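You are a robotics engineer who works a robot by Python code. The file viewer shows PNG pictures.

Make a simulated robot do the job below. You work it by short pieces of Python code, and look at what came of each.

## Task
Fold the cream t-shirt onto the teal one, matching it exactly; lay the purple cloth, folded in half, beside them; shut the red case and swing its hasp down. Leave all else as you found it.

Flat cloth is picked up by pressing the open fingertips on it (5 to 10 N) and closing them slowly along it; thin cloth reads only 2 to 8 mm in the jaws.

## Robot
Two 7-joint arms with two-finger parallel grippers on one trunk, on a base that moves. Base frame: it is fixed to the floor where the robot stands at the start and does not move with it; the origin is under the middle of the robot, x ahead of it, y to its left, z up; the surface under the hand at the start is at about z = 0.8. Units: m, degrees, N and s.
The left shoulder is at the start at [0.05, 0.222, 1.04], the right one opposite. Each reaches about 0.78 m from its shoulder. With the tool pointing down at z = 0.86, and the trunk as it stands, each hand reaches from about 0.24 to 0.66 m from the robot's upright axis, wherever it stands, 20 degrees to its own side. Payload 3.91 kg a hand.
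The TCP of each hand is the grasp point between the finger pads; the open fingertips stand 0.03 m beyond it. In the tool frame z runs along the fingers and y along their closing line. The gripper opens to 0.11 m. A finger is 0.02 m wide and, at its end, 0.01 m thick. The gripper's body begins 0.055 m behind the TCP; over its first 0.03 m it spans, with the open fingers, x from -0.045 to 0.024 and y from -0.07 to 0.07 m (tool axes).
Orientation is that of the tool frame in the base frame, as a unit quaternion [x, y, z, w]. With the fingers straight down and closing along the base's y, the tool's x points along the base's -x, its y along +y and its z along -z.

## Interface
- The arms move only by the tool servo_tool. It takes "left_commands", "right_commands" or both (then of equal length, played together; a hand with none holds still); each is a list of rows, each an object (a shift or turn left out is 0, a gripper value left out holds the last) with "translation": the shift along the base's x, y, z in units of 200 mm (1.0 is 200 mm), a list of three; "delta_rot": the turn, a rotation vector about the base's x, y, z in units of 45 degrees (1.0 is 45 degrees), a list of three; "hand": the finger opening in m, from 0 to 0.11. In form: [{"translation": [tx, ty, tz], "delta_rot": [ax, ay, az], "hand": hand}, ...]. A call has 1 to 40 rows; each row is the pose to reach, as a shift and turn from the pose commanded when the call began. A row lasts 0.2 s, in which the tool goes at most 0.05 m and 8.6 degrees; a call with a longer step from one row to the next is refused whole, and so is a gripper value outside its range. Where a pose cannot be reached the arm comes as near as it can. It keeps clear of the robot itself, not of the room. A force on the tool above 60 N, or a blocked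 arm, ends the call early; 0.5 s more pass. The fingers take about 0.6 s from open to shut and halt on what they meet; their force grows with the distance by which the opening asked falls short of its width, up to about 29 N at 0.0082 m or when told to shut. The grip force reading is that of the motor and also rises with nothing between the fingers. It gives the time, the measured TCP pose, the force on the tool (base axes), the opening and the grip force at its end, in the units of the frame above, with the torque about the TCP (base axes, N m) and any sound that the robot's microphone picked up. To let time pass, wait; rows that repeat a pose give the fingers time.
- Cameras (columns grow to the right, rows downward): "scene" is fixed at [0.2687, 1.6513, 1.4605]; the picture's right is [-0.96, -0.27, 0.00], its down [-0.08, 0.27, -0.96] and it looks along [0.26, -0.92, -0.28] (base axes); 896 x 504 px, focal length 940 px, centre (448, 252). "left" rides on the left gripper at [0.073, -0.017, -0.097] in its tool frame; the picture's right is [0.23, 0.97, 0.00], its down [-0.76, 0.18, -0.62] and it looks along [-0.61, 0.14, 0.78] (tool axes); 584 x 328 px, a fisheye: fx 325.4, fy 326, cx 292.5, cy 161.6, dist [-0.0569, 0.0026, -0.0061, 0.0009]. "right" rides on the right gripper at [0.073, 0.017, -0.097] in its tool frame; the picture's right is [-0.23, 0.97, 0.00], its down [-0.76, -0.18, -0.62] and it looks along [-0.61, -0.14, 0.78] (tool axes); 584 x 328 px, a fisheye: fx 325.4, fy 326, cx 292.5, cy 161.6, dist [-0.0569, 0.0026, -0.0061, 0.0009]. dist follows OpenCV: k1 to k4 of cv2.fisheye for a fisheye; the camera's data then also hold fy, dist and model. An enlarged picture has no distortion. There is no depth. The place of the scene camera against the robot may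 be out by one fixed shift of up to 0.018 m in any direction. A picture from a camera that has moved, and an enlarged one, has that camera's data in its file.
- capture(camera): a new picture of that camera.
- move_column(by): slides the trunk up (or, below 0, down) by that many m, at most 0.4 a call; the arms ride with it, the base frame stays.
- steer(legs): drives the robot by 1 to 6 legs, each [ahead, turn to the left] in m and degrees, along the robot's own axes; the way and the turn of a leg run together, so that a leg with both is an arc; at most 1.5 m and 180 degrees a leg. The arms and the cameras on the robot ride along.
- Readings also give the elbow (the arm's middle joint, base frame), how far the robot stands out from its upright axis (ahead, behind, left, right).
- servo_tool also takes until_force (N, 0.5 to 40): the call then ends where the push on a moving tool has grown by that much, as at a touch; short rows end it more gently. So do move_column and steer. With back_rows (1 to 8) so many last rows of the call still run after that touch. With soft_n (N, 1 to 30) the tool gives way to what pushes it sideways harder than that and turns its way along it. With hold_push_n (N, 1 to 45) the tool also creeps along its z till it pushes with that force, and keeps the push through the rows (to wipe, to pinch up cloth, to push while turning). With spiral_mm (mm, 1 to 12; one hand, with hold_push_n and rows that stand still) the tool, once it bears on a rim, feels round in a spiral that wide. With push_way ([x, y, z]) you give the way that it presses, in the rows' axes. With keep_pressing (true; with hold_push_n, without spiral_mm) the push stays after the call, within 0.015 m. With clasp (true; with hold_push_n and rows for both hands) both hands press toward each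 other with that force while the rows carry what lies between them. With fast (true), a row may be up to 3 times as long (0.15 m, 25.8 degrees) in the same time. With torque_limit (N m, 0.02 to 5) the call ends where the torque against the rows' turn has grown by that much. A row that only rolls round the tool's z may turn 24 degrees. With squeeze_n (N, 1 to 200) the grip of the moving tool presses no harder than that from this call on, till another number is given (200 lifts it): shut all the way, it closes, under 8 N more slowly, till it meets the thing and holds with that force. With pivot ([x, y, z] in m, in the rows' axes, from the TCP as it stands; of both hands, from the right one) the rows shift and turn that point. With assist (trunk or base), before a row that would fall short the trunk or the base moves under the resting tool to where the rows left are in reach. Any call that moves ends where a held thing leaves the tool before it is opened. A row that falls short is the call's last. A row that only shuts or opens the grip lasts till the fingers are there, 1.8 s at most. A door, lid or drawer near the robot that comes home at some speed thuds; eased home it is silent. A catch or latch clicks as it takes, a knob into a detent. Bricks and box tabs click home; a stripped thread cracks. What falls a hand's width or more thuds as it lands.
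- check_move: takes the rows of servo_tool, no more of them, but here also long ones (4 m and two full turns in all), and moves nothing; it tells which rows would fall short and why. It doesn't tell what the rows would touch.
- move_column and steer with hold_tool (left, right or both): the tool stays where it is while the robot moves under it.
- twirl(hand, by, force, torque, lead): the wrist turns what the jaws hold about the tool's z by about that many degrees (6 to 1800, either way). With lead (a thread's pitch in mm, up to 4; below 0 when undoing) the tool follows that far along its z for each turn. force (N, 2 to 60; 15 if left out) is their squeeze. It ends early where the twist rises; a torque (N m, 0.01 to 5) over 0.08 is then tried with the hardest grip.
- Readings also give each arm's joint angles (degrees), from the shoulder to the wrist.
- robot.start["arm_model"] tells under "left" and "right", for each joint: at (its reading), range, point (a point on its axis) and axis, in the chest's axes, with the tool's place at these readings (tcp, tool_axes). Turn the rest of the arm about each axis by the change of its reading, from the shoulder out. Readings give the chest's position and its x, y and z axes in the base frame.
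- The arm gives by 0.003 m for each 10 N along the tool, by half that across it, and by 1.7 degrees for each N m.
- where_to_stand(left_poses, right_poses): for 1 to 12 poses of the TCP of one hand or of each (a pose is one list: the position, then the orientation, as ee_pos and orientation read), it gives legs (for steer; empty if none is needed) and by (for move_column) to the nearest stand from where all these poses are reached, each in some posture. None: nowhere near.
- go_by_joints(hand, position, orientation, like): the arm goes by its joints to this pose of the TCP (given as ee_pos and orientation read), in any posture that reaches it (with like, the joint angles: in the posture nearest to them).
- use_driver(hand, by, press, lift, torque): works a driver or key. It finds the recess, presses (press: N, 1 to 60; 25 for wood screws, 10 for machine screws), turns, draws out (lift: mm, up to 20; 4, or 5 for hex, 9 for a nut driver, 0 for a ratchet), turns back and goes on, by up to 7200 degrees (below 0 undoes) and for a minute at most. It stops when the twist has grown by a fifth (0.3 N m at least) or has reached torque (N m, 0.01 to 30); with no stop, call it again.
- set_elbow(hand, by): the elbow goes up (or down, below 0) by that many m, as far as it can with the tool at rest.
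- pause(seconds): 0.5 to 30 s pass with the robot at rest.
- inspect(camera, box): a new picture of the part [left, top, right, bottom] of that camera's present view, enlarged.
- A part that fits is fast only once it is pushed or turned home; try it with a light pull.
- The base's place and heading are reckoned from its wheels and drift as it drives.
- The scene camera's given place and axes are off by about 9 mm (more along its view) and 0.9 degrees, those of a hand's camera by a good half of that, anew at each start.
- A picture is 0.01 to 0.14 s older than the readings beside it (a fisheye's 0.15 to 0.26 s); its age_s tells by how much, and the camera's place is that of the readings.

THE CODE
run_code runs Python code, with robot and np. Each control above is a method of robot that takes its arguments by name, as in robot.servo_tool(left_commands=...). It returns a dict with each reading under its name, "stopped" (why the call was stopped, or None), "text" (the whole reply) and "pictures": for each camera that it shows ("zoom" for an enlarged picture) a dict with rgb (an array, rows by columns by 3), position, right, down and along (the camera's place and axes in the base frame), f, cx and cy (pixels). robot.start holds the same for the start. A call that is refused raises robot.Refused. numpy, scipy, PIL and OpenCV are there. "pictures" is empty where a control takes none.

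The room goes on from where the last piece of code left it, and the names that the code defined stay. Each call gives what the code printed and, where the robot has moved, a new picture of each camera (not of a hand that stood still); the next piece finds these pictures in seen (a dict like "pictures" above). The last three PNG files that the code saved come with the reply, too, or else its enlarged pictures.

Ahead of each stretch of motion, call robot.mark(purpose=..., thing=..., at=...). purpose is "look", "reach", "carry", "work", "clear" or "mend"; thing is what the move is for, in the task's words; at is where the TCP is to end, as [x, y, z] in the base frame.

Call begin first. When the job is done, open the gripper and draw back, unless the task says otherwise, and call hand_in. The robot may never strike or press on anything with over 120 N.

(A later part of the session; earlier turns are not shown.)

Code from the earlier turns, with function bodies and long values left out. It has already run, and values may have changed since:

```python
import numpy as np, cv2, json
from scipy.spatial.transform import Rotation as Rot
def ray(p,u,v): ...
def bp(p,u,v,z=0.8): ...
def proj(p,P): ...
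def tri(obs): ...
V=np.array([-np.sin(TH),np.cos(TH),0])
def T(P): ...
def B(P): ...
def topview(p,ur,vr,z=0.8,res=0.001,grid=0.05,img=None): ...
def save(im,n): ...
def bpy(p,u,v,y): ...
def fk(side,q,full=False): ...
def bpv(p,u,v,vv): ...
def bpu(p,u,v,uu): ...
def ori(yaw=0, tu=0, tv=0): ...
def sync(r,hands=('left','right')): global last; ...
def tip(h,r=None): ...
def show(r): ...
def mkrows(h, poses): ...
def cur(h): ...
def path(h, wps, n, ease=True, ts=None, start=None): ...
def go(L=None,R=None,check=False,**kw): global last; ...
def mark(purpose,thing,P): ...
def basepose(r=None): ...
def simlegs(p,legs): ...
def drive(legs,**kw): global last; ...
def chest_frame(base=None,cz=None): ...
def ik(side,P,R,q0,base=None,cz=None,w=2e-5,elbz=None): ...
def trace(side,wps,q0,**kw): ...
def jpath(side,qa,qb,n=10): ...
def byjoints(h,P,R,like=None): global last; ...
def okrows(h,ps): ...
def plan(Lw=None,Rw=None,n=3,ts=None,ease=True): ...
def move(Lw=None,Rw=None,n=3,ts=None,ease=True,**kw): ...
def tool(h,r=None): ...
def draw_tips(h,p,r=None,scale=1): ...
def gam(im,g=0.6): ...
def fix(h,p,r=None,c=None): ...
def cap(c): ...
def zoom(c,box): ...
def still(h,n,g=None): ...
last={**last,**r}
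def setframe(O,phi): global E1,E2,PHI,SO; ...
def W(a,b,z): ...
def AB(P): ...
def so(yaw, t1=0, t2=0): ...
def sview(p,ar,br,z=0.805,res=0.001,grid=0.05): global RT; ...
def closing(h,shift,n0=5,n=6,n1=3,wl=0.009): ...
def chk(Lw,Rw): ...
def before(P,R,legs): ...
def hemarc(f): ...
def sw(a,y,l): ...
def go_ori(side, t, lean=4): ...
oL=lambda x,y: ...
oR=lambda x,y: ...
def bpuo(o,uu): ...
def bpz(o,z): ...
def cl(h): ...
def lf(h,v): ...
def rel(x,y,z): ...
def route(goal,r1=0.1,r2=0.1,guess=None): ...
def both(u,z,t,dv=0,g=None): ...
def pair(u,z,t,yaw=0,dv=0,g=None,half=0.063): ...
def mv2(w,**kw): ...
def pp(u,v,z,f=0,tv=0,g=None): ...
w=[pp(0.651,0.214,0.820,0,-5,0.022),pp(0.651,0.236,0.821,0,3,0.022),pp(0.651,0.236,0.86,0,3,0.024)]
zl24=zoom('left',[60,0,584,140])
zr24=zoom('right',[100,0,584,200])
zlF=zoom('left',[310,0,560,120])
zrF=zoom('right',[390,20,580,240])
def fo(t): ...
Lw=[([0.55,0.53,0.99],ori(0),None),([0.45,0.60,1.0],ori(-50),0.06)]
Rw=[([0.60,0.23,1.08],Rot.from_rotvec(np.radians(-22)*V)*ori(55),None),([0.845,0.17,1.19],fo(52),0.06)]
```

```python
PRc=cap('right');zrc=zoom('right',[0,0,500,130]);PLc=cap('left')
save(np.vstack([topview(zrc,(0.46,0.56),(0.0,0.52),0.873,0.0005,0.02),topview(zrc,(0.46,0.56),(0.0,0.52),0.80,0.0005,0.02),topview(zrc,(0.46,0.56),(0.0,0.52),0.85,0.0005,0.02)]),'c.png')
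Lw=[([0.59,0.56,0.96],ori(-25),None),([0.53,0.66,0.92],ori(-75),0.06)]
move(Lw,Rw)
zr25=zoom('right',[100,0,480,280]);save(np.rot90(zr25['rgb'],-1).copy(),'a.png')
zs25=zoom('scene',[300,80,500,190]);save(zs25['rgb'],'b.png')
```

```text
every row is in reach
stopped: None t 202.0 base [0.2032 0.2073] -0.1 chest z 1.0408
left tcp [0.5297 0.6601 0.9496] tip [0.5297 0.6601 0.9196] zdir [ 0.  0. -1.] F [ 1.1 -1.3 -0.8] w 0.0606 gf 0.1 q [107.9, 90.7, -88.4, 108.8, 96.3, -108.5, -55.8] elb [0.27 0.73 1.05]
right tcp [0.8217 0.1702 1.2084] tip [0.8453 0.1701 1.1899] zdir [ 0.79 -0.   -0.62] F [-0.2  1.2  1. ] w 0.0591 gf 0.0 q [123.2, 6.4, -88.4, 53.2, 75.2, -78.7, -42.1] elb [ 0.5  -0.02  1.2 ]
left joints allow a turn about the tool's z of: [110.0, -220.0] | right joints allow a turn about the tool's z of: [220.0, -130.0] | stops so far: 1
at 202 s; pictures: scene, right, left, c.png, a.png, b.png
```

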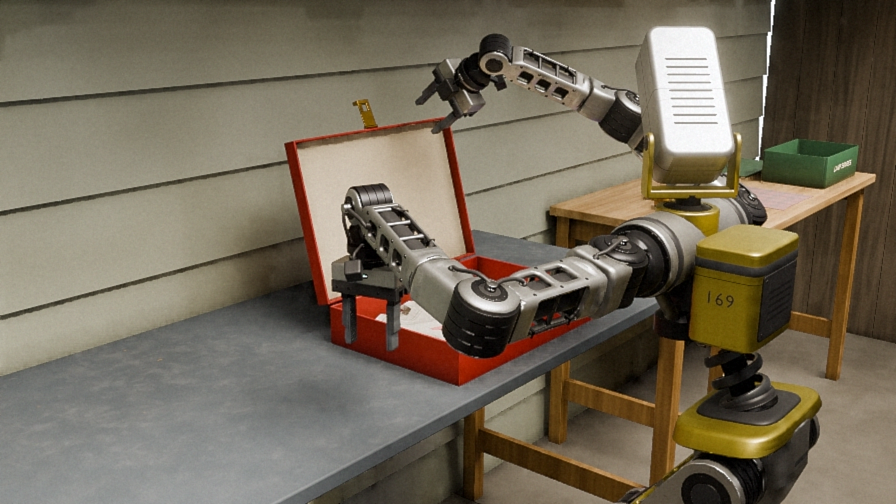

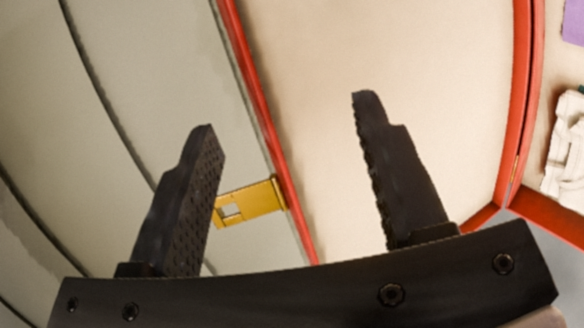

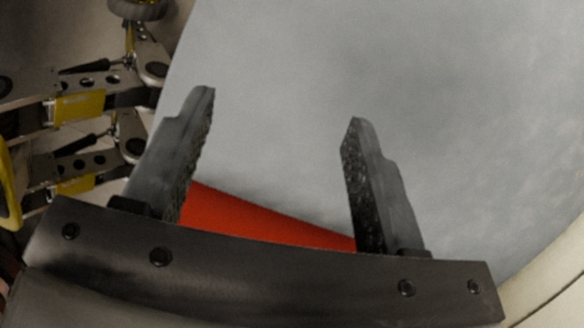

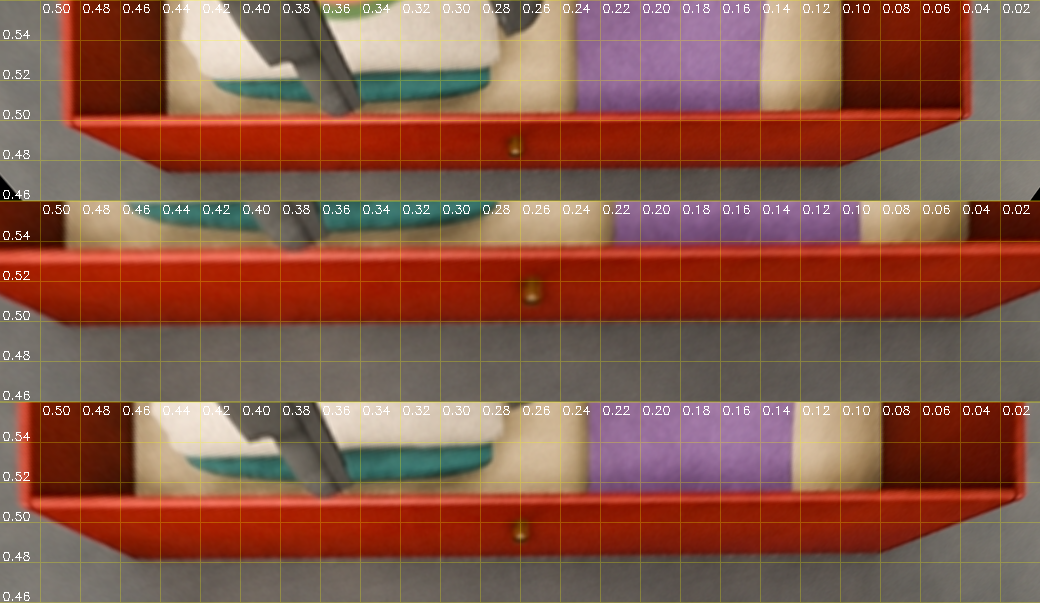

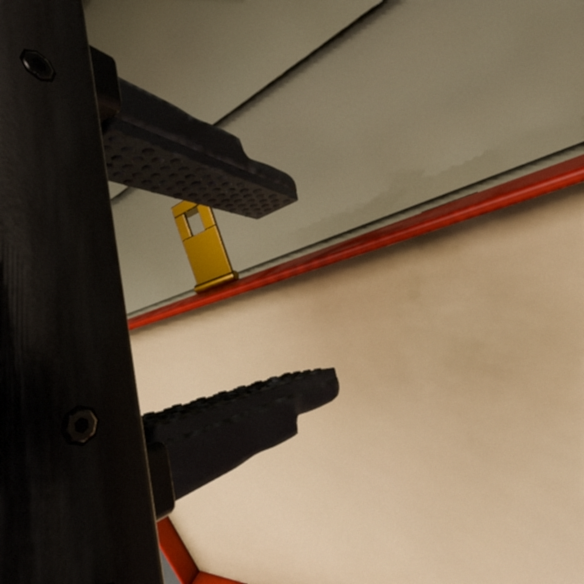

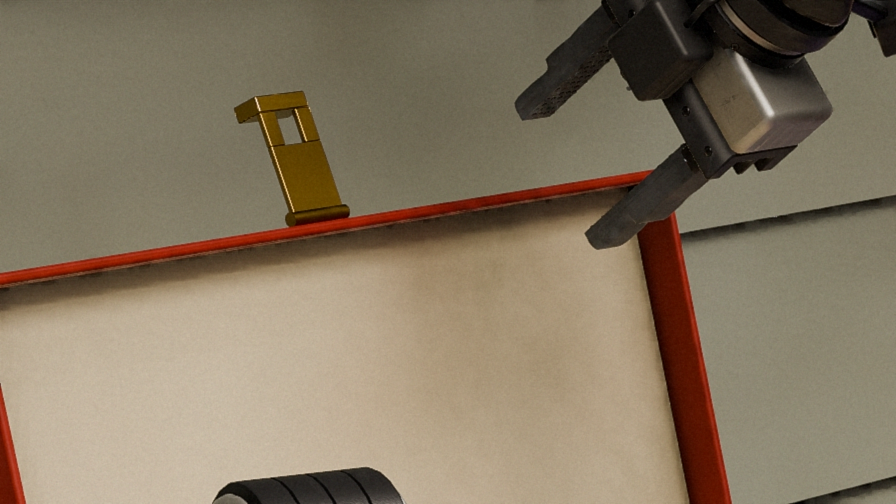

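```python
oR2=lambda x,y:(zr25,y,583-x)
print('barrel',bpv(*oR2(217,283),0.262),'tip',bpv(*oR2(187,206),0.262))
for n,xy in dict(rimtop=(300,259),rimlow=(300,268),rimtop2=(560,163),rimlow2=(560,175)).items(): print(n,[bpu(*oR2(*xy),uu) for uu in (0.89,0.915)])
PRd=cap('right')
print('hinge',bpv(PRd,515,168,0.385),bpv(PRd,515,168,0.375))
for sy,uv in ((-1,(520,107)),(1,(592,240))):
    P,R=tool('right');X=P+R.apply([-0.005,sy*(0.0296+0.004),0.03]);print(proj(zs25,X),uv)
H=np.array([0.813,0.876]);RL=0.313
def lidpts(al):
    a=np.radians(al);d=np.array([-np.cos(a),np.sin(a)]);n=np.array([np.sin(a),np.cos(a)]);E=H+RL*d-0.002*n;return E,E+0.025*n
print(lidpts(104.5),lidpts(0))
def fork(al,t,w,dep,far=True,v=0.17,gap=0):
    E,E2=lidpts(al);tt=np.radians(t);a=np.array([np.sin(tt),-np.cos(tt)]);c=np.array([np.cos(tt),np.sin(tt)])
    C=E2+dep*a-(w/2-gap)*c if far else E+dep*a+(w/2-gap)*c
    return ([C[0],v,C[1]],fo(t),w)
W1=[([0.895,0.17,1.172],fo(52),0.058),fork(104.5,52,0.056,0.018,gap=0.004),fork(98,48,0.048,0.02),fork(90,44,0.038,0.022),fork(80,40,0.036,0.022),fork(70,38,0.036,0.024)]
W2=[fork(55,38,0.036,0.024,False),fork(40,38,0.045,0.022,False),fork(25,40,0.06,0.018,False),fork(12,42,0.07,0.014,False),fork(4,42,0.072,0.012,False),fork(0,42,0.072,0.0,False),fork(0,42,0.072,-0.015,False)]
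trace('right',W1+W2,last['right_joint angles']);chk(None,W1+W2)
```

```text
barrel [0.9078 0.262  1.1756] tip [0.9272 0.262  1.2247]
rimtop [array([0.89  , 0.1885, 1.1801]), array([0.915 , 0.2036, 1.1689])]
rimlow [array([0.89  , 0.1912, 1.1754]), array([0.915 , 0.2068, 1.1635])]
rimtop2 [array([0.89  , 0.0857, 1.1817]), array([0.915 , 0.0838, 1.1708])]
rimlow2 [array([0.89  , 0.0865, 1.1776]), array([0.915 , 0.0847, 1.166 ])]
hinge [0.8009 0.385  0.8969] [0.7987 0.375  0.9091]
[[512.8751 111.5297]] (520, 107)
[[582.4291 235.8465]] (592, 240)
(array([0.8894, 1.1795]), array([0.9136, 1.1733])) (array([0.5  , 0.874]), array([0.5  , 0.899]))
[0.895 0.17  1.172] [119.  -2. -89.  35.  75. -73. -51.] err 0.000 0.0 elb [0.51 0.01 1.19] wr [0.72 0.17 1.31]
[0.913 0.17  1.143] [116.  -3. -90.  33.  74. -69. -51.] err 0.000 0.0 elb [0.52 0.02 1.17] wr [0.74 0.17 1.28]
[0.878 0.17  1.152] [119.   2. -89.  42.  76. -76. -48.] err 0.000 0.0 elb [ 0.51 -0.    1.18] wr [0.71 0.17 1.3 ]
[0.838 0.17  1.16 ] [122.   5. -87.  51.  79. -83. -44.] err 0.000 0.0 elb [ 0.51 -0.02  1.2 ] wr [0.68 0.17 1.32]
[0.782 0.17  1.16 ] [124.  11. -86.  64.  83. -90. -36.] err 0.000 0.0 elb [ 0.5  -0.05  1.21] wr [0.64 0.17 1.33]
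[0.728 0.17  1.148] [126.  16. -84.  79.  87. -95. -27.] err 0.000 0.0 elb [ 0.49 -0.08  1.21] wr [0.59 0.17 1.32]
[0.661 0.17  1.123] [127.  21. -82.  97.  90. -97. -14.] err 0.000 0.0 elb [ 0.48 -0.1   1.21] wr [0.53 0.17 1.3 ]
[0.603 0.17  1.072] [126.  24. -82. 115.  91. -97.   1.] err 0.000 0.0 elb [ 0.48 -0.12  1.21] wr [0.47 0.17 1.25]
[0.563 0.17  1.012] [124.  22. -85. 129.  87. -96.  16.] err 0.000 0.0 elb [ 0.49 -0.11  1.2 ] wr [0.42 0.17 1.18]
[0.542 0.17  0.952] [119.  18. -91. 139.  78. -96.  30.] err 0.000 0.0 elb [ 0.5  -0.09  1.18] wr [0.39 0.17 1.12]
[0.535 0.17  0.911] [115.  15. -97. 141.  71. -95.  37.] err 0.000 0.0 elb [ 0.52 -0.07  1.16] wr [0.39 0.17 1.07]
[0.527 0.17  0.898] [113.  12. -98. 142.  69. -97.  40.] err 0.002 0.5 elb [ 0.52 -0.06  1.15] wr [0.38 0.17 1.06]
[0.517 0.17  0.909] [ 113.   11.  -94.  142.   73. -100.   40.] err 0.004 1.1 elb [ 0.53 -0.06  1.15] wr [0.37 0.18 1.07]
every row is in reach
at 202 s; pictures: scene
```

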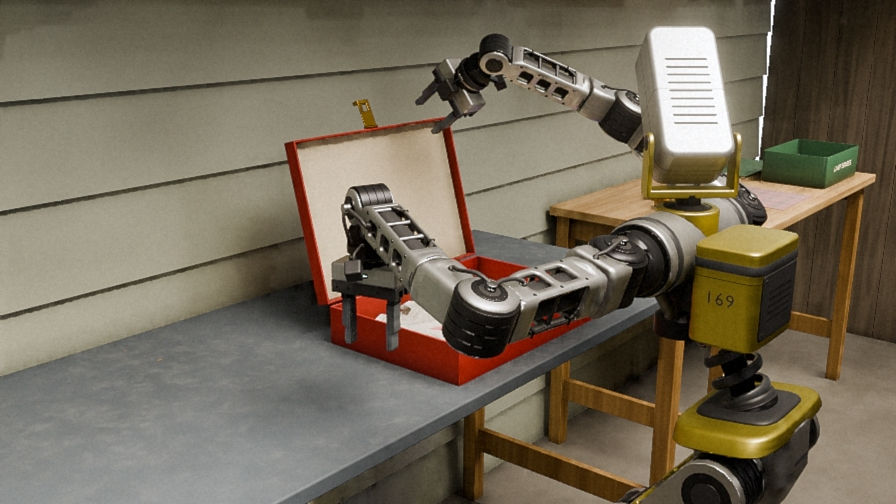

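```python
mark('reach','red case',[0.878,0.17,1.152])
move(None,[([0.888,0.17,1.162],fo(52),0.085),fork(104.5,52,0.085,0.014,gap=0.003)],n=6)
mark('work','red case',[0.51,0.17,0.92])
move(None,[fork(98,47,0.058,0.017),fork(90,43,0.045,0.02),fork(80,40,0.037,0.022),fork(68,38,0.036,0.024)],n=16,ts=[1,2,3,4.1])
zr26=zoom('right',[130,0,430,260]);save(np.rot90(zr26['rgb'],-1).copy(),'a.png')
```

```text
every row is in reach
stopped: None t 203.7 base [0.2032 0.2073] -0.1 chest z 1.0408
left tcp [0.5296 0.66   0.9499] tip [0.5296 0.66   0.9199] zdir [ 0.  0. -1.] F [ 1.1 -1.2 -0.8] w 0.0606 gf 0.0 q [107.9, 90.7, -88.4, 108.8, 96.3, -108.5, -55.7] elb [0.27 0.73 1.05]
right tcp [0.8764 0.1699 1.1519] tip [0.9    0.1697 1.1335] zdir [ 0.79 -0.01 -0.61] F [0.6 1.9 3.7] w 0.0849 gf 0.1 q [115.4, 2.0, -89.6, 43.0, 71.3, -70.6, -46.0] elb [ 0.52 -0.    1.17]
right joints allow a turn about the tool's z of: [220.0, -120.0] | stops so far: 1
every row is in reach
stopped: None t 207.3 base [0.2032 0.2073] -0.1 chest z 1.0408
left tcp [0.5296 0.66   0.95  ] tip [0.5296 0.66   0.92  ] zdir [ 0.  0. -1.] F [ 1.4  0.1 -1.1] w 0.0606 gf 0.0 q [107.9, 90.7, -88.4, 108.8, 96.3, -108.5, -55.7] elb [0.27 0.73 1.05]
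right tcp [0.6991 0.1702 1.1689] tip [0.7176 0.1703 1.1453] zdir [ 0.62  0.   -0.79] F [1.2 2.  0.4] w 0.0367 gf 0.0 q [125.2, 17.0, -83.3, 81.5, 86.6, -95.2, -26.0] elb [ 0.49 -0.08  1.21]
right joints allow a turn about the tool's z of: [200.0, -140.0] | stops so far: 1
at 207 s; pictures: scene, right, a.png
```

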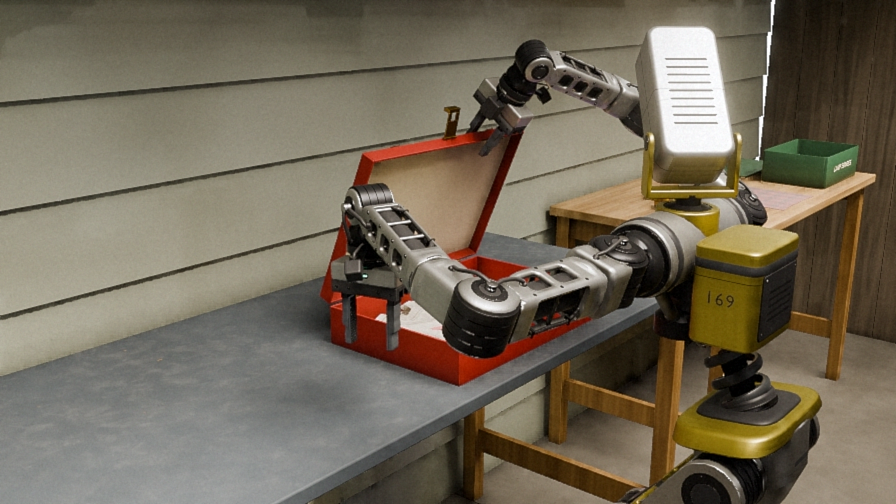

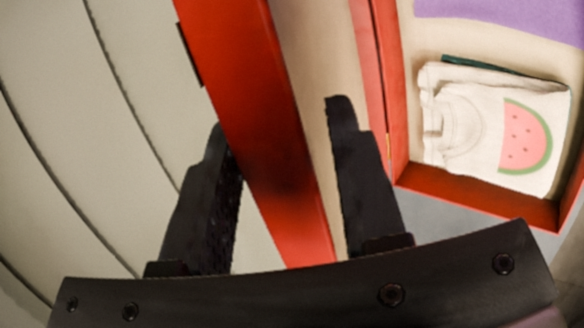

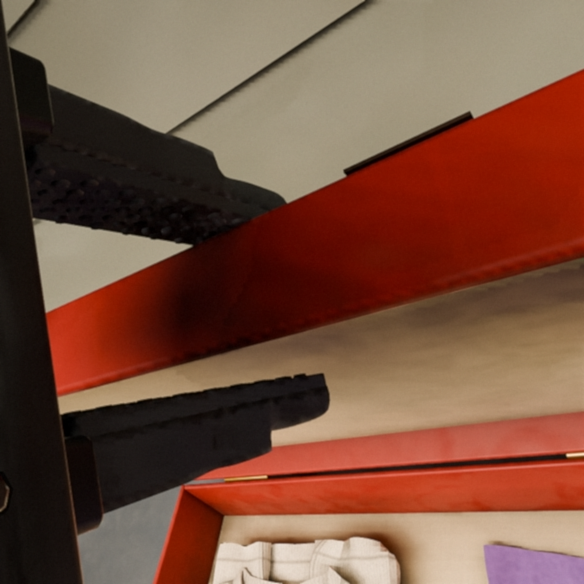

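```python
move(None,[fork(55,38,0.035,0.022,False,gap=0.003),fork(40,42,0.037,0.021,False,gap=0.003),fork(25,45,0.041,0.018,False,gap=0.003),fork(10,43,0.05,0.014,False,gap=0.003)],n=18,ts=[1,2.1,3.2,4.3])
zr26=zoom('right',[150,0,450,260]);save(np.rot90(zr26['rgb'],-1).copy(),'a.png')
```

```text
every row is in reach
stopped: None t 211.4 base [0.2031 0.2073] -0.1 chest z 1.0416
left tcp [0.5296 0.66   0.95  ] tip [0.5297 0.6601 0.92  ] zdir [ 0.  0. -1.] F [ 1.8  0.5 -1.1] w 0.0606 gf 0.1 q [107.9, 90.8, -88.5, 108.8, 96.2, -108.3, -55.7] elb [0.27 0.73 1.05]
right tcp [0.5092 0.1699 0.9547] tip [0.5296 0.17   0.9327] zdir [ 0.68  0.   -0.73] F [-0.5 -0.3  0.9] w 0.0505 gf 1.1 q [118.2, 16.2, -94.2, 141.8, 74.7, -95.8, 35.2] elb [ 0.51 -0.08  1.18]
right joints allow a turn about the tool's z of: [140.0, -210.0] | stops so far: 1
at 211 s; pictures: scene, right, a.png
```

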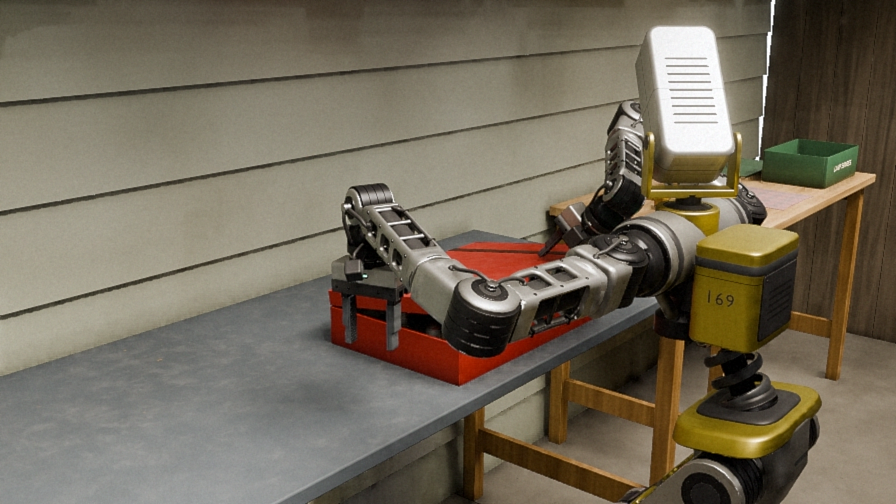

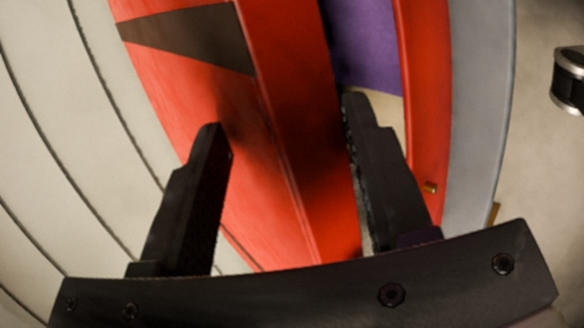

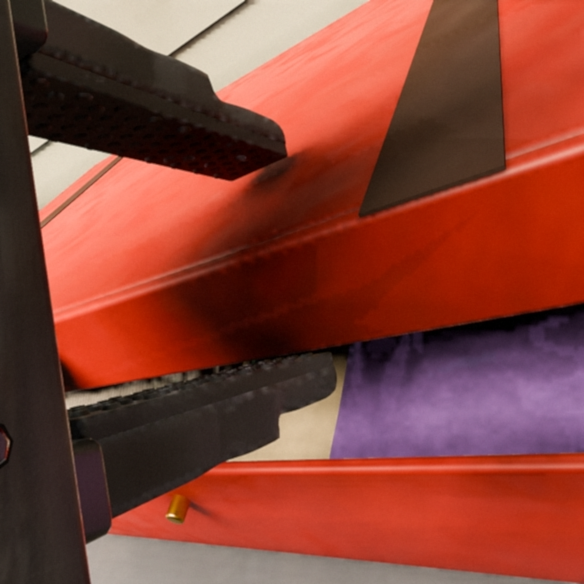

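```python
def neartip(u,z,t,w=0.056):
    tt=np.radians(t);return ([u+w/2*np.cos(tt),0.17,z+w/2*np.sin(tt)],fo(t),w)
move(None,[neartip(0.5085,0.897,41),neartip(0.506,0.884,40),neartip(0.5035,0.879,39),neartip(0.5005,0.8757,38),neartip(0.4965,0.874,37),neartip(0.490,0.875,35)],n=18,ts=[1.5,3,4.3,5.8,7.3,8.3],ease=False)
zr26=zoom('right',[150,0,450,260]);save(np.rot90(zr26['rgb'],-1).copy(),'a.png')
```

```text
every row is in reach
stopped: None t 215.3 base [0.2032 0.2073] -0.1 chest z 1.0416
left tcp [0.5295 0.6601 0.9498] tip [0.5295 0.6601 0.9198] zdir [ 0.  0. -1.] F [ 1.7  0.5 -1.1] w 0.0606 gf 0.0 q [107.9, 90.8, -88.5, 108.9, 96.2, -108.3, -55.7] elb [0.27 0.73 1.05]
right tcp [0.4957 0.1703 0.9156] tip [0.5129 0.1703 0.891 ] zdir [ 0.57 -0.   -0.82] F [1.6 0.1 1.5] w 0.0559 gf 0.1 q [112.7, 15.6, -96.9, 141.7, 74.7, -93.0, 35.9] elb [ 0.52 -0.07  1.15]
right joints allow a turn about the tool's z of: [140.0, -210.0] | stops so far: 1
at 215 s; pictures: scene, right, a.png
```

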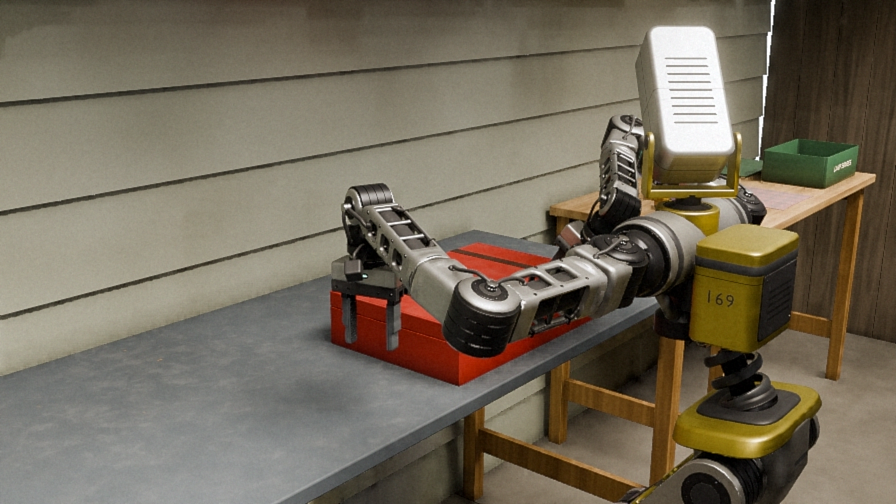

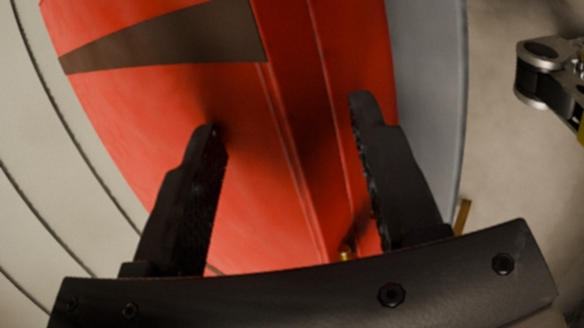

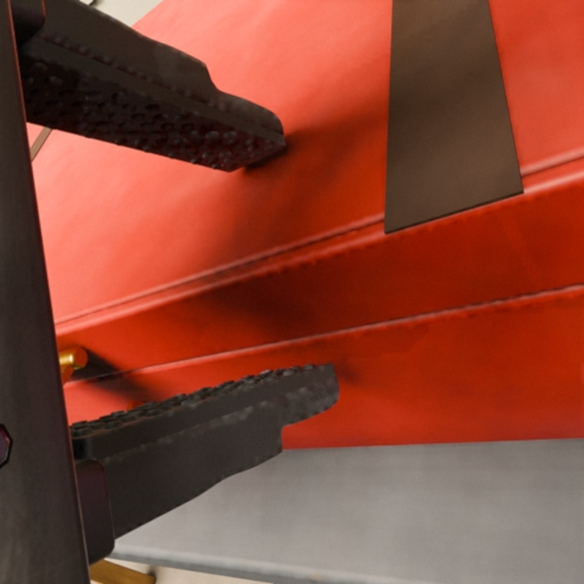

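```python
mark('reach','hasp',[0.456,0.262,0.955])
move(None,[([0.497,0.18,0.925],fo(28),0.04),([0.478,0.235,0.938],fo(23),0.015),([0.466,0.262,0.927],fo(20),0.0)],n=9)
zr27=zoom('right',[150,0,420,200]);save(gam(np.rot90(zr27['rgb'],-1).copy(),0.8),'a.png')
save(zoom('scene',[470,240,620,350])['rgb'],'b.png')
```

```text
every row is in reach
stopped: None t 217.5 base [0.2032 0.2073] -0.1 chest z 1.0416
left tcp [0.5296 0.66   0.9498] tip [0.5296 0.66   0.9198] zdir [ 0.  0. -1.] F [ 2.4  0.6 -0.3] w 0.0606 gf 0.0 q [107.9, 90.8, -88.5, 108.9, 96.2, -108.4, -55.7] elb [0.27 0.73 1.05]
right tcp [0.4555 0.2621 0.9551] tip [0.4657 0.2621 0.9269] zdir [ 0.34  0.   -0.94] F [0.9 0.3 1.9] w 0.0 gf 22.5 q [115.0, 0.5, -85.0, 121.4, 96.9, -91.6, 31.3] elb [0.52 0.01 1.17]
right joints allow a turn about the tool's z of: [140.0, -200.0] | stops so far: 1
at 217 s; pictures: scene, right, a.png, b.png
```

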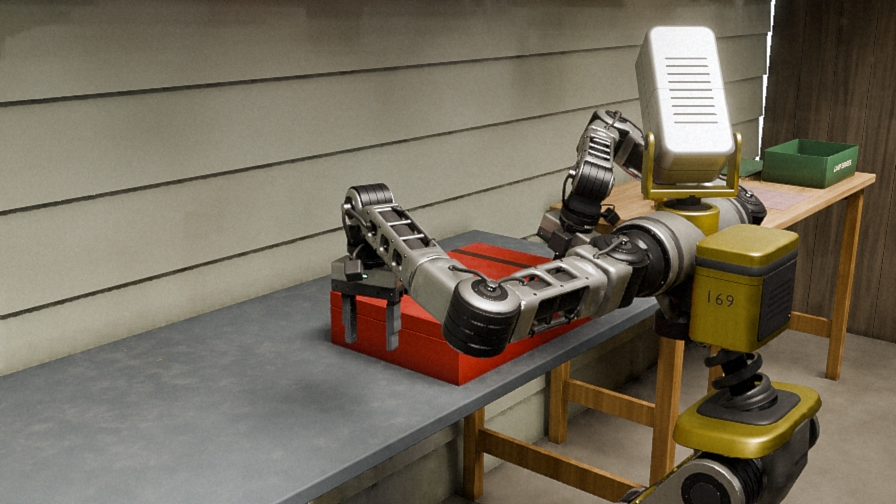

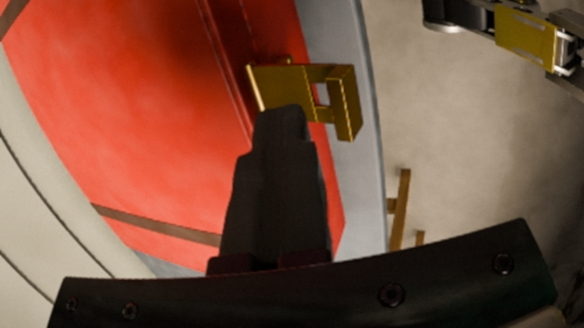

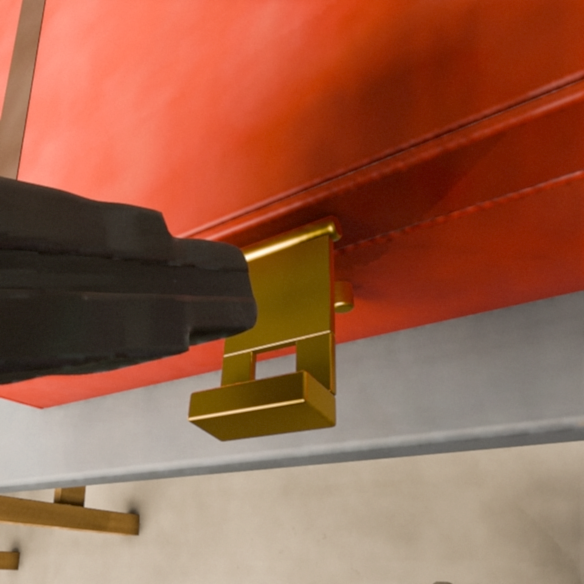

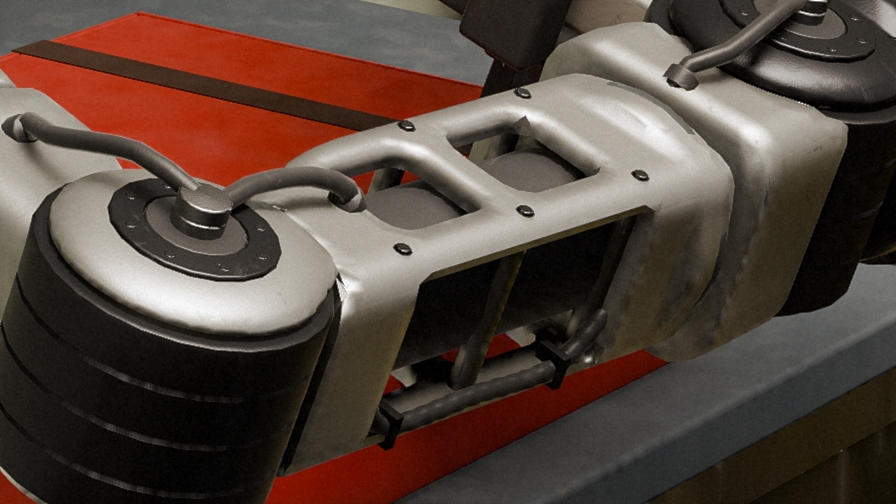

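```python
o3=lambda x,y:(zr27,y,583-x)
print('barrel right end',[bpu(*o3(336,230),uu) for uu in (0.495,0.497)])
print('seam',bpu(*o3(400,230),0.5),'lid top edge',bpu(*o3(400,172),0.5),'table line',T(bp(*o3(450,314),0.8)))
print('tri barrel',T(tri([o3(336,230),(zr26,357,583-80)])[0])) 
for vv in (0.244,0.248):
    print(vv,'plate R edge',bpv(*o3(331,238),vv),bpv(*o3(331,332),vv),bpv(*o3(334,394),vv),'lip top',bpv(*o3(302,372),vv),bpv(*o3(302,401),vv))
print('pin',bpv(*o3(348,283),0.26),bpv(*o3(348,309),0.26))
```

```text
barrel right end [array([0.495 , 0.2454, 0.892 ]), array([0.497 , 0.2467, 0.8888])]
seam [0.5    0.2337 0.8728] lid top edge [0.5    0.2239 0.9005] table line [0.5    0.2404 0.8   ]
tri barrel [0.4923 0.244  0.8953]
0.244 plate R edge [0.4883 0.244  0.8995] [0.4593 0.244  0.905 ] [0.4435 0.244  0.9064] lip top [0.4448 0.244  0.9217] [0.4382 0.244  0.9225]
0.248 plate R edge [0.4943 0.248  0.8898] [0.4632 0.248  0.8957] [0.4463 0.248  0.8972] lip top [0.4476 0.248  0.9136] [0.4406 0.248  0.9146]
pin [0.4993 0.26   0.8498] [0.4884 0.26   0.8523]
at 217 s; pictures: none, as the robot has not moved
```

```python
def hp(th,r,t,off=0.0115):
    a=np.radians(th);tt=np.radians(t)
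    C=np.array([0.4965,0.889])+r*np.array([-np.cos(a),-np.sin(a)])+off*np.array([-np.sin(a),np.cos(a)])+0.006*np.array([np.sin(tt),-np.cos(tt)])
    return ([C[0],0.262,C[1]],fo(t),None)
mark('work','hasp',[0.472,0.262,0.888])
move(None,[hp(-12,0.027,20),hp(15,0.027,22),hp(40,0.026,25),hp(65,0.024,28),hp(88,0.022,31)],n=14,ts=[1.3,2.3,3.3,4.3,5.3],ease=False,until_force=7)
zr28=zoom('right',[180,10,400,220]);save(gam(np.rot90(zr28['rgb'],-1).copy(),0.75),'a.png')
```

```text
every row is in reach
stopped: stopped in row 14 (right hand): the force on the tool changed by as much as was asked; the commanded pose now lies on the row's line, as far along as the tool got t 221.7 base [0.2032 0.2073] -0.1 chest z 1.0415
left tcp [0.5294 0.6601 0.9499] tip [0.5294 0.6601 0.9199] zdir [ 0.  0. -1.] F [1.8 1.  0.4] w 0.0606 gf 0.0 q [107.9, 90.8, -88.5, 108.8, 96.2, -108.4, -55.7] elb [0.27 0.73 1.05]
right tcp [0.4694 0.2621 0.8892] tip [0.4849 0.2622 0.8635] zdir [ 0.52  0.   -0.86] F [-1.4 -0.1  1.2] w 0.0 gf 22.7 q [112.6, -5.5, -98.1, 126.5, 78.8, -89.0, 42.4] elb [0.52 0.04 1.15]
right joints allow a turn about the tool's z of: [140.0, -210.0] | heard: thud | stops so far: 1 | stopped in row 14 (right hand): the force on the tool changed by as much as was asked; the commanded pose now lies on the row's line, as far along as the tool got
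at 222 s; pictures: scene, right, a.png
```

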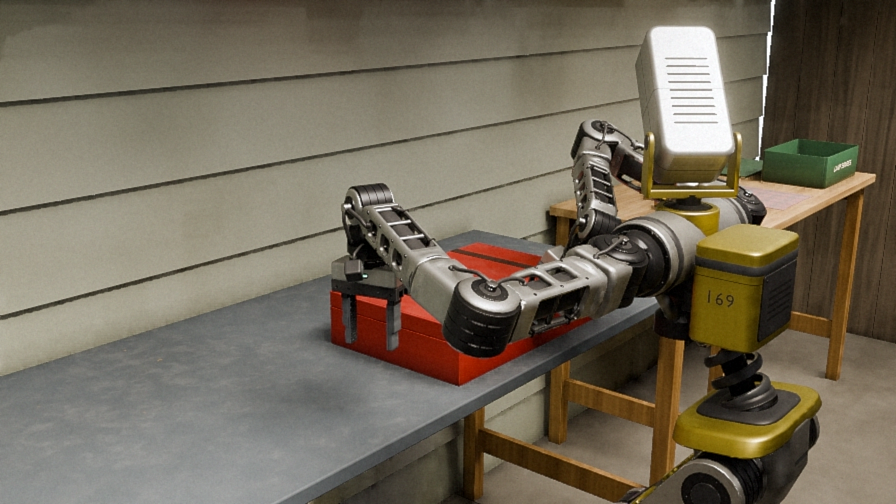

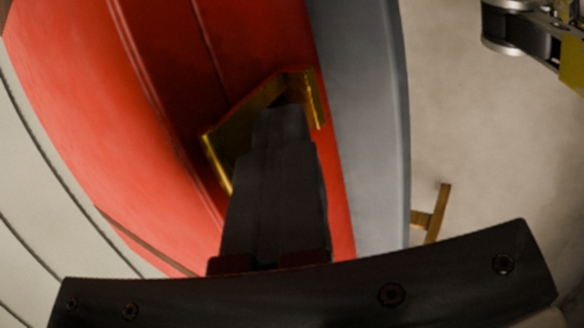

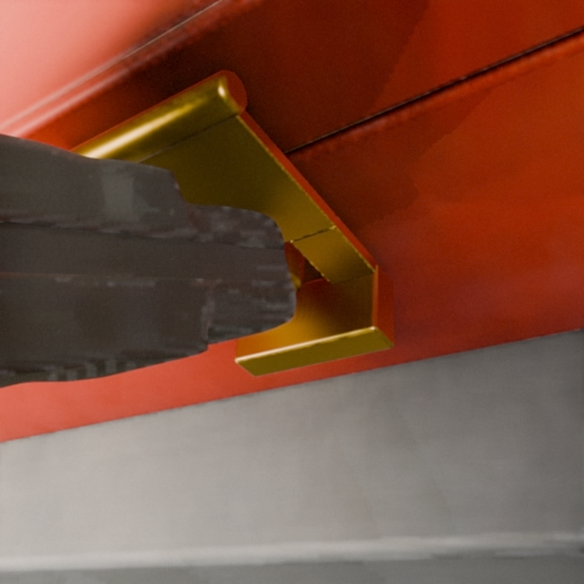

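```python
o4=lambda x,y:(zr28,y,583-x)
for vv in (0.246,0.248):
    a=bpv(*o4(238,113),vv);b=bpv(*o4(374,270),vv);print(a,b,np.degrees(np.arctan2(a[0]-b[0],a[2]-b[2])))
print('seam',bpu(*o4(400,108),0.5),'table line',T(bp(*o4(480,352),0.8)))
sync(last)
mark('clear','hasp',[0.44,0.17,0.99])
move(None,[([0.466,0.258,0.872],fo(26),None),([0.445,0.225,0.925],fo(12),0.06)],n=7,ts=[1,2.5])
zr29=zoom('right',[130,40,400,260]);save(gam(np.rot90(zr29['rgb'],-1).copy(),0.8),'a.png')
```

```text
[0.4953 0.246  0.8912] [0.4943 0.246  0.8445] 1.1694862702100481
[0.4984 0.248  0.8889] [0.4974 0.248  0.8406] 1.1694862702099653
seam [0.5    0.2262 0.8755] table line [0.4982 0.242  0.8   ]
every row is in reach
stopped: None t 223.5 base [0.2032 0.2073] -0.1 chest z 1.0416
left tcp [0.5297 0.6599 0.95  ] tip [0.5297 0.6599 0.92  ] zdir [ 0.  0. -1.] F [2.2 1.3 1. ] w 0.0606 gf 0.0 q [107.9, 90.8, -88.5, 108.8, 96.2, -108.3, -55.7] elb [0.27 0.73 1.05]
right tcp [0.439  0.2243 0.9543] tip [0.4449 0.2244 0.9249] zdir [ 0.2   0.   -0.98] F [1.3 0.5 1. ] w 0.06 gf 0.0 q [111.2, 8.5, -81.8, 126.9, 103.6, -91.6, 29.2] elb [ 0.53 -0.04  1.15]
right joints allow a turn about the tool's z of: [160.0, -200.0] | stops so far: 1
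at 223 s; pictures: scene, right, a.png
```

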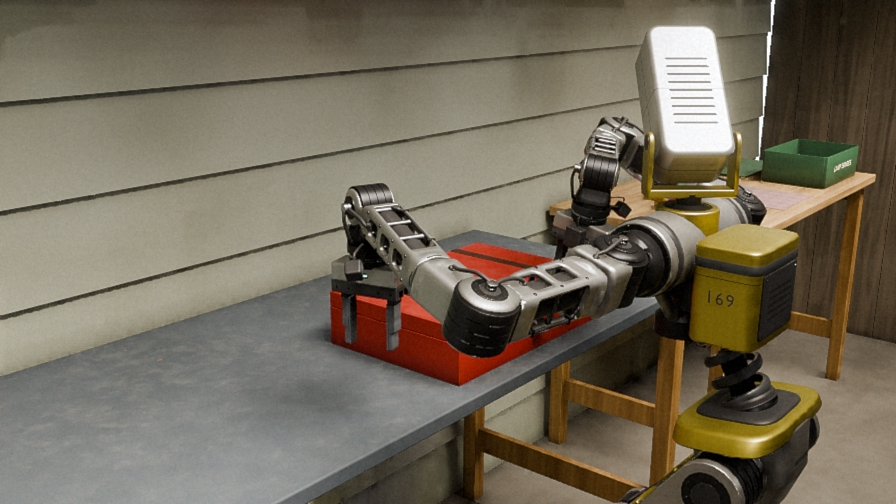

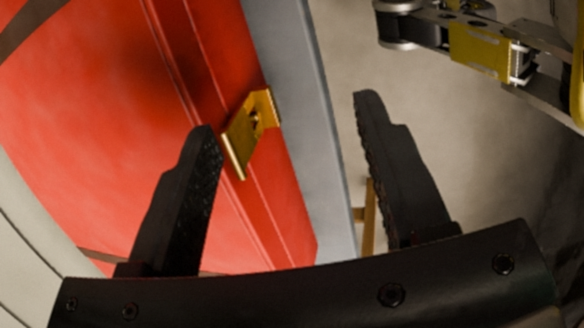

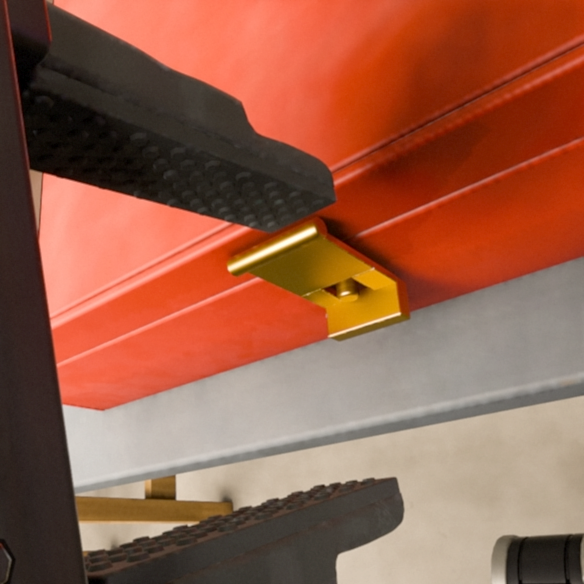

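```python
mark('clear','red case',[0.47,0.13,1.06])
move([([0.52,0.68,0.935],None,0.11)],[([0.47,0.15,1.03],fo(5),0.11)],n=7)
save(zoom('scene',[300,200,720,420])['rgb'],'a.png')
save(gam(np.rot90(zoom('right',[150,40,420,260])['rgb'],-1).copy(),0.85),'b.png')
```

```text
every row is in reach
stopped: None t 225.2 base [0.2032 0.2073] -0.1 chest z 1.0417
left tcp [0.5202 0.6801 0.965 ] tip [0.5202 0.6801 0.935 ] zdir [ 0. -0. -1.] F [ 0.6  0.7 -0.5] w 0.1096 gf 0.0 q [109.2, 92.3, -86.5, 106.3, 96.0, -111.8, -59.7] elb [0.26 0.73 1.04]
right tcp [0.4681 0.1495 1.0596] tip [0.4703 0.1495 1.0297] zdir [ 0.08 -0.   -1.  ] F [ 1.2 -0.2  0.4] w 0.11 gf 0.0 q [118.8, 26.6, -72.8, 118.7, 123.5, -102.4, 9.1] elb [ 0.49 -0.13  1.18]
left joints allow a turn about the tool's z of: [110.0, -230.0] | right joints allow a turn about the tool's z of: [190.0, -190.0] | stops so far: 1
at 225 s; pictures: scene, right, left, a.png, b.png
```

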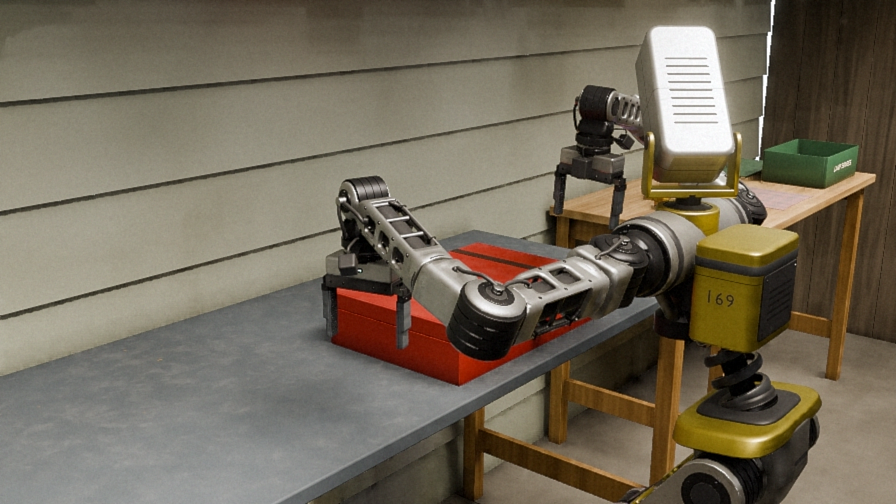

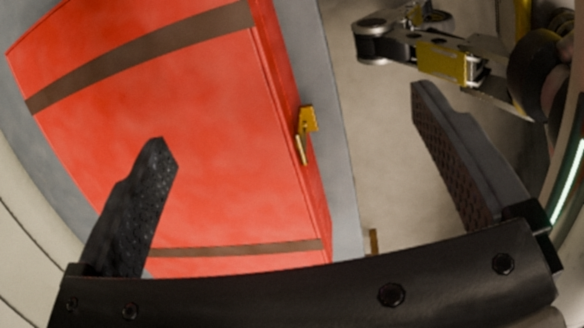

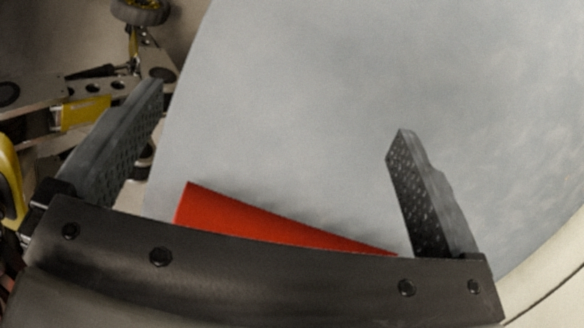

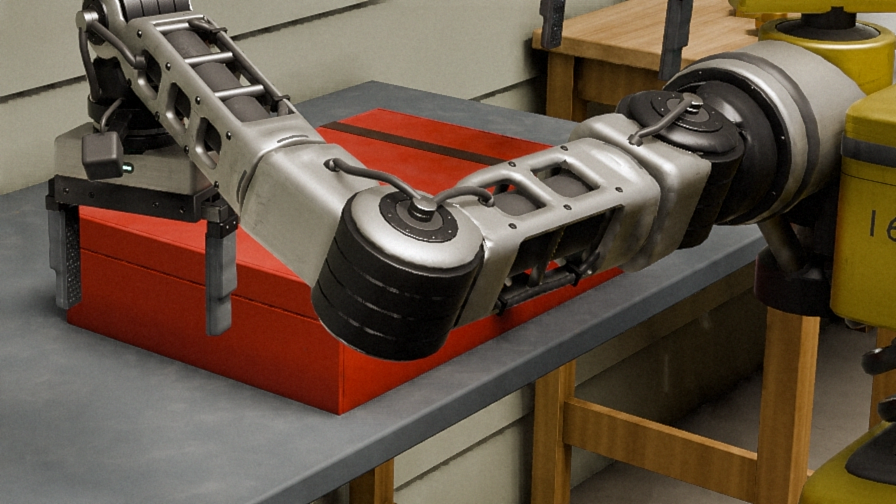

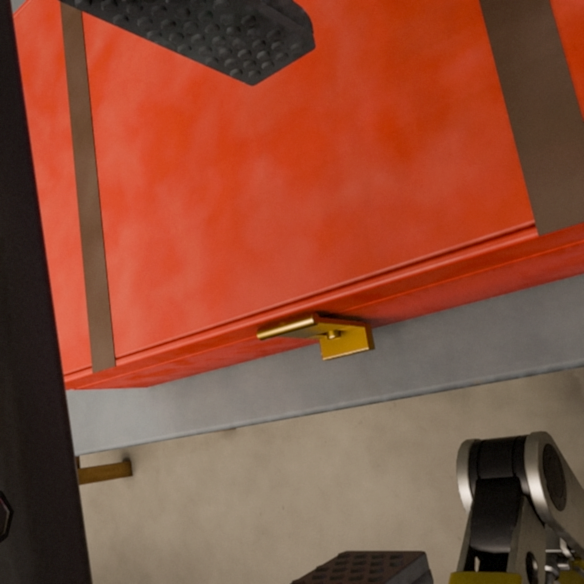

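Request:
hand_in()

```text
Handed in.
```

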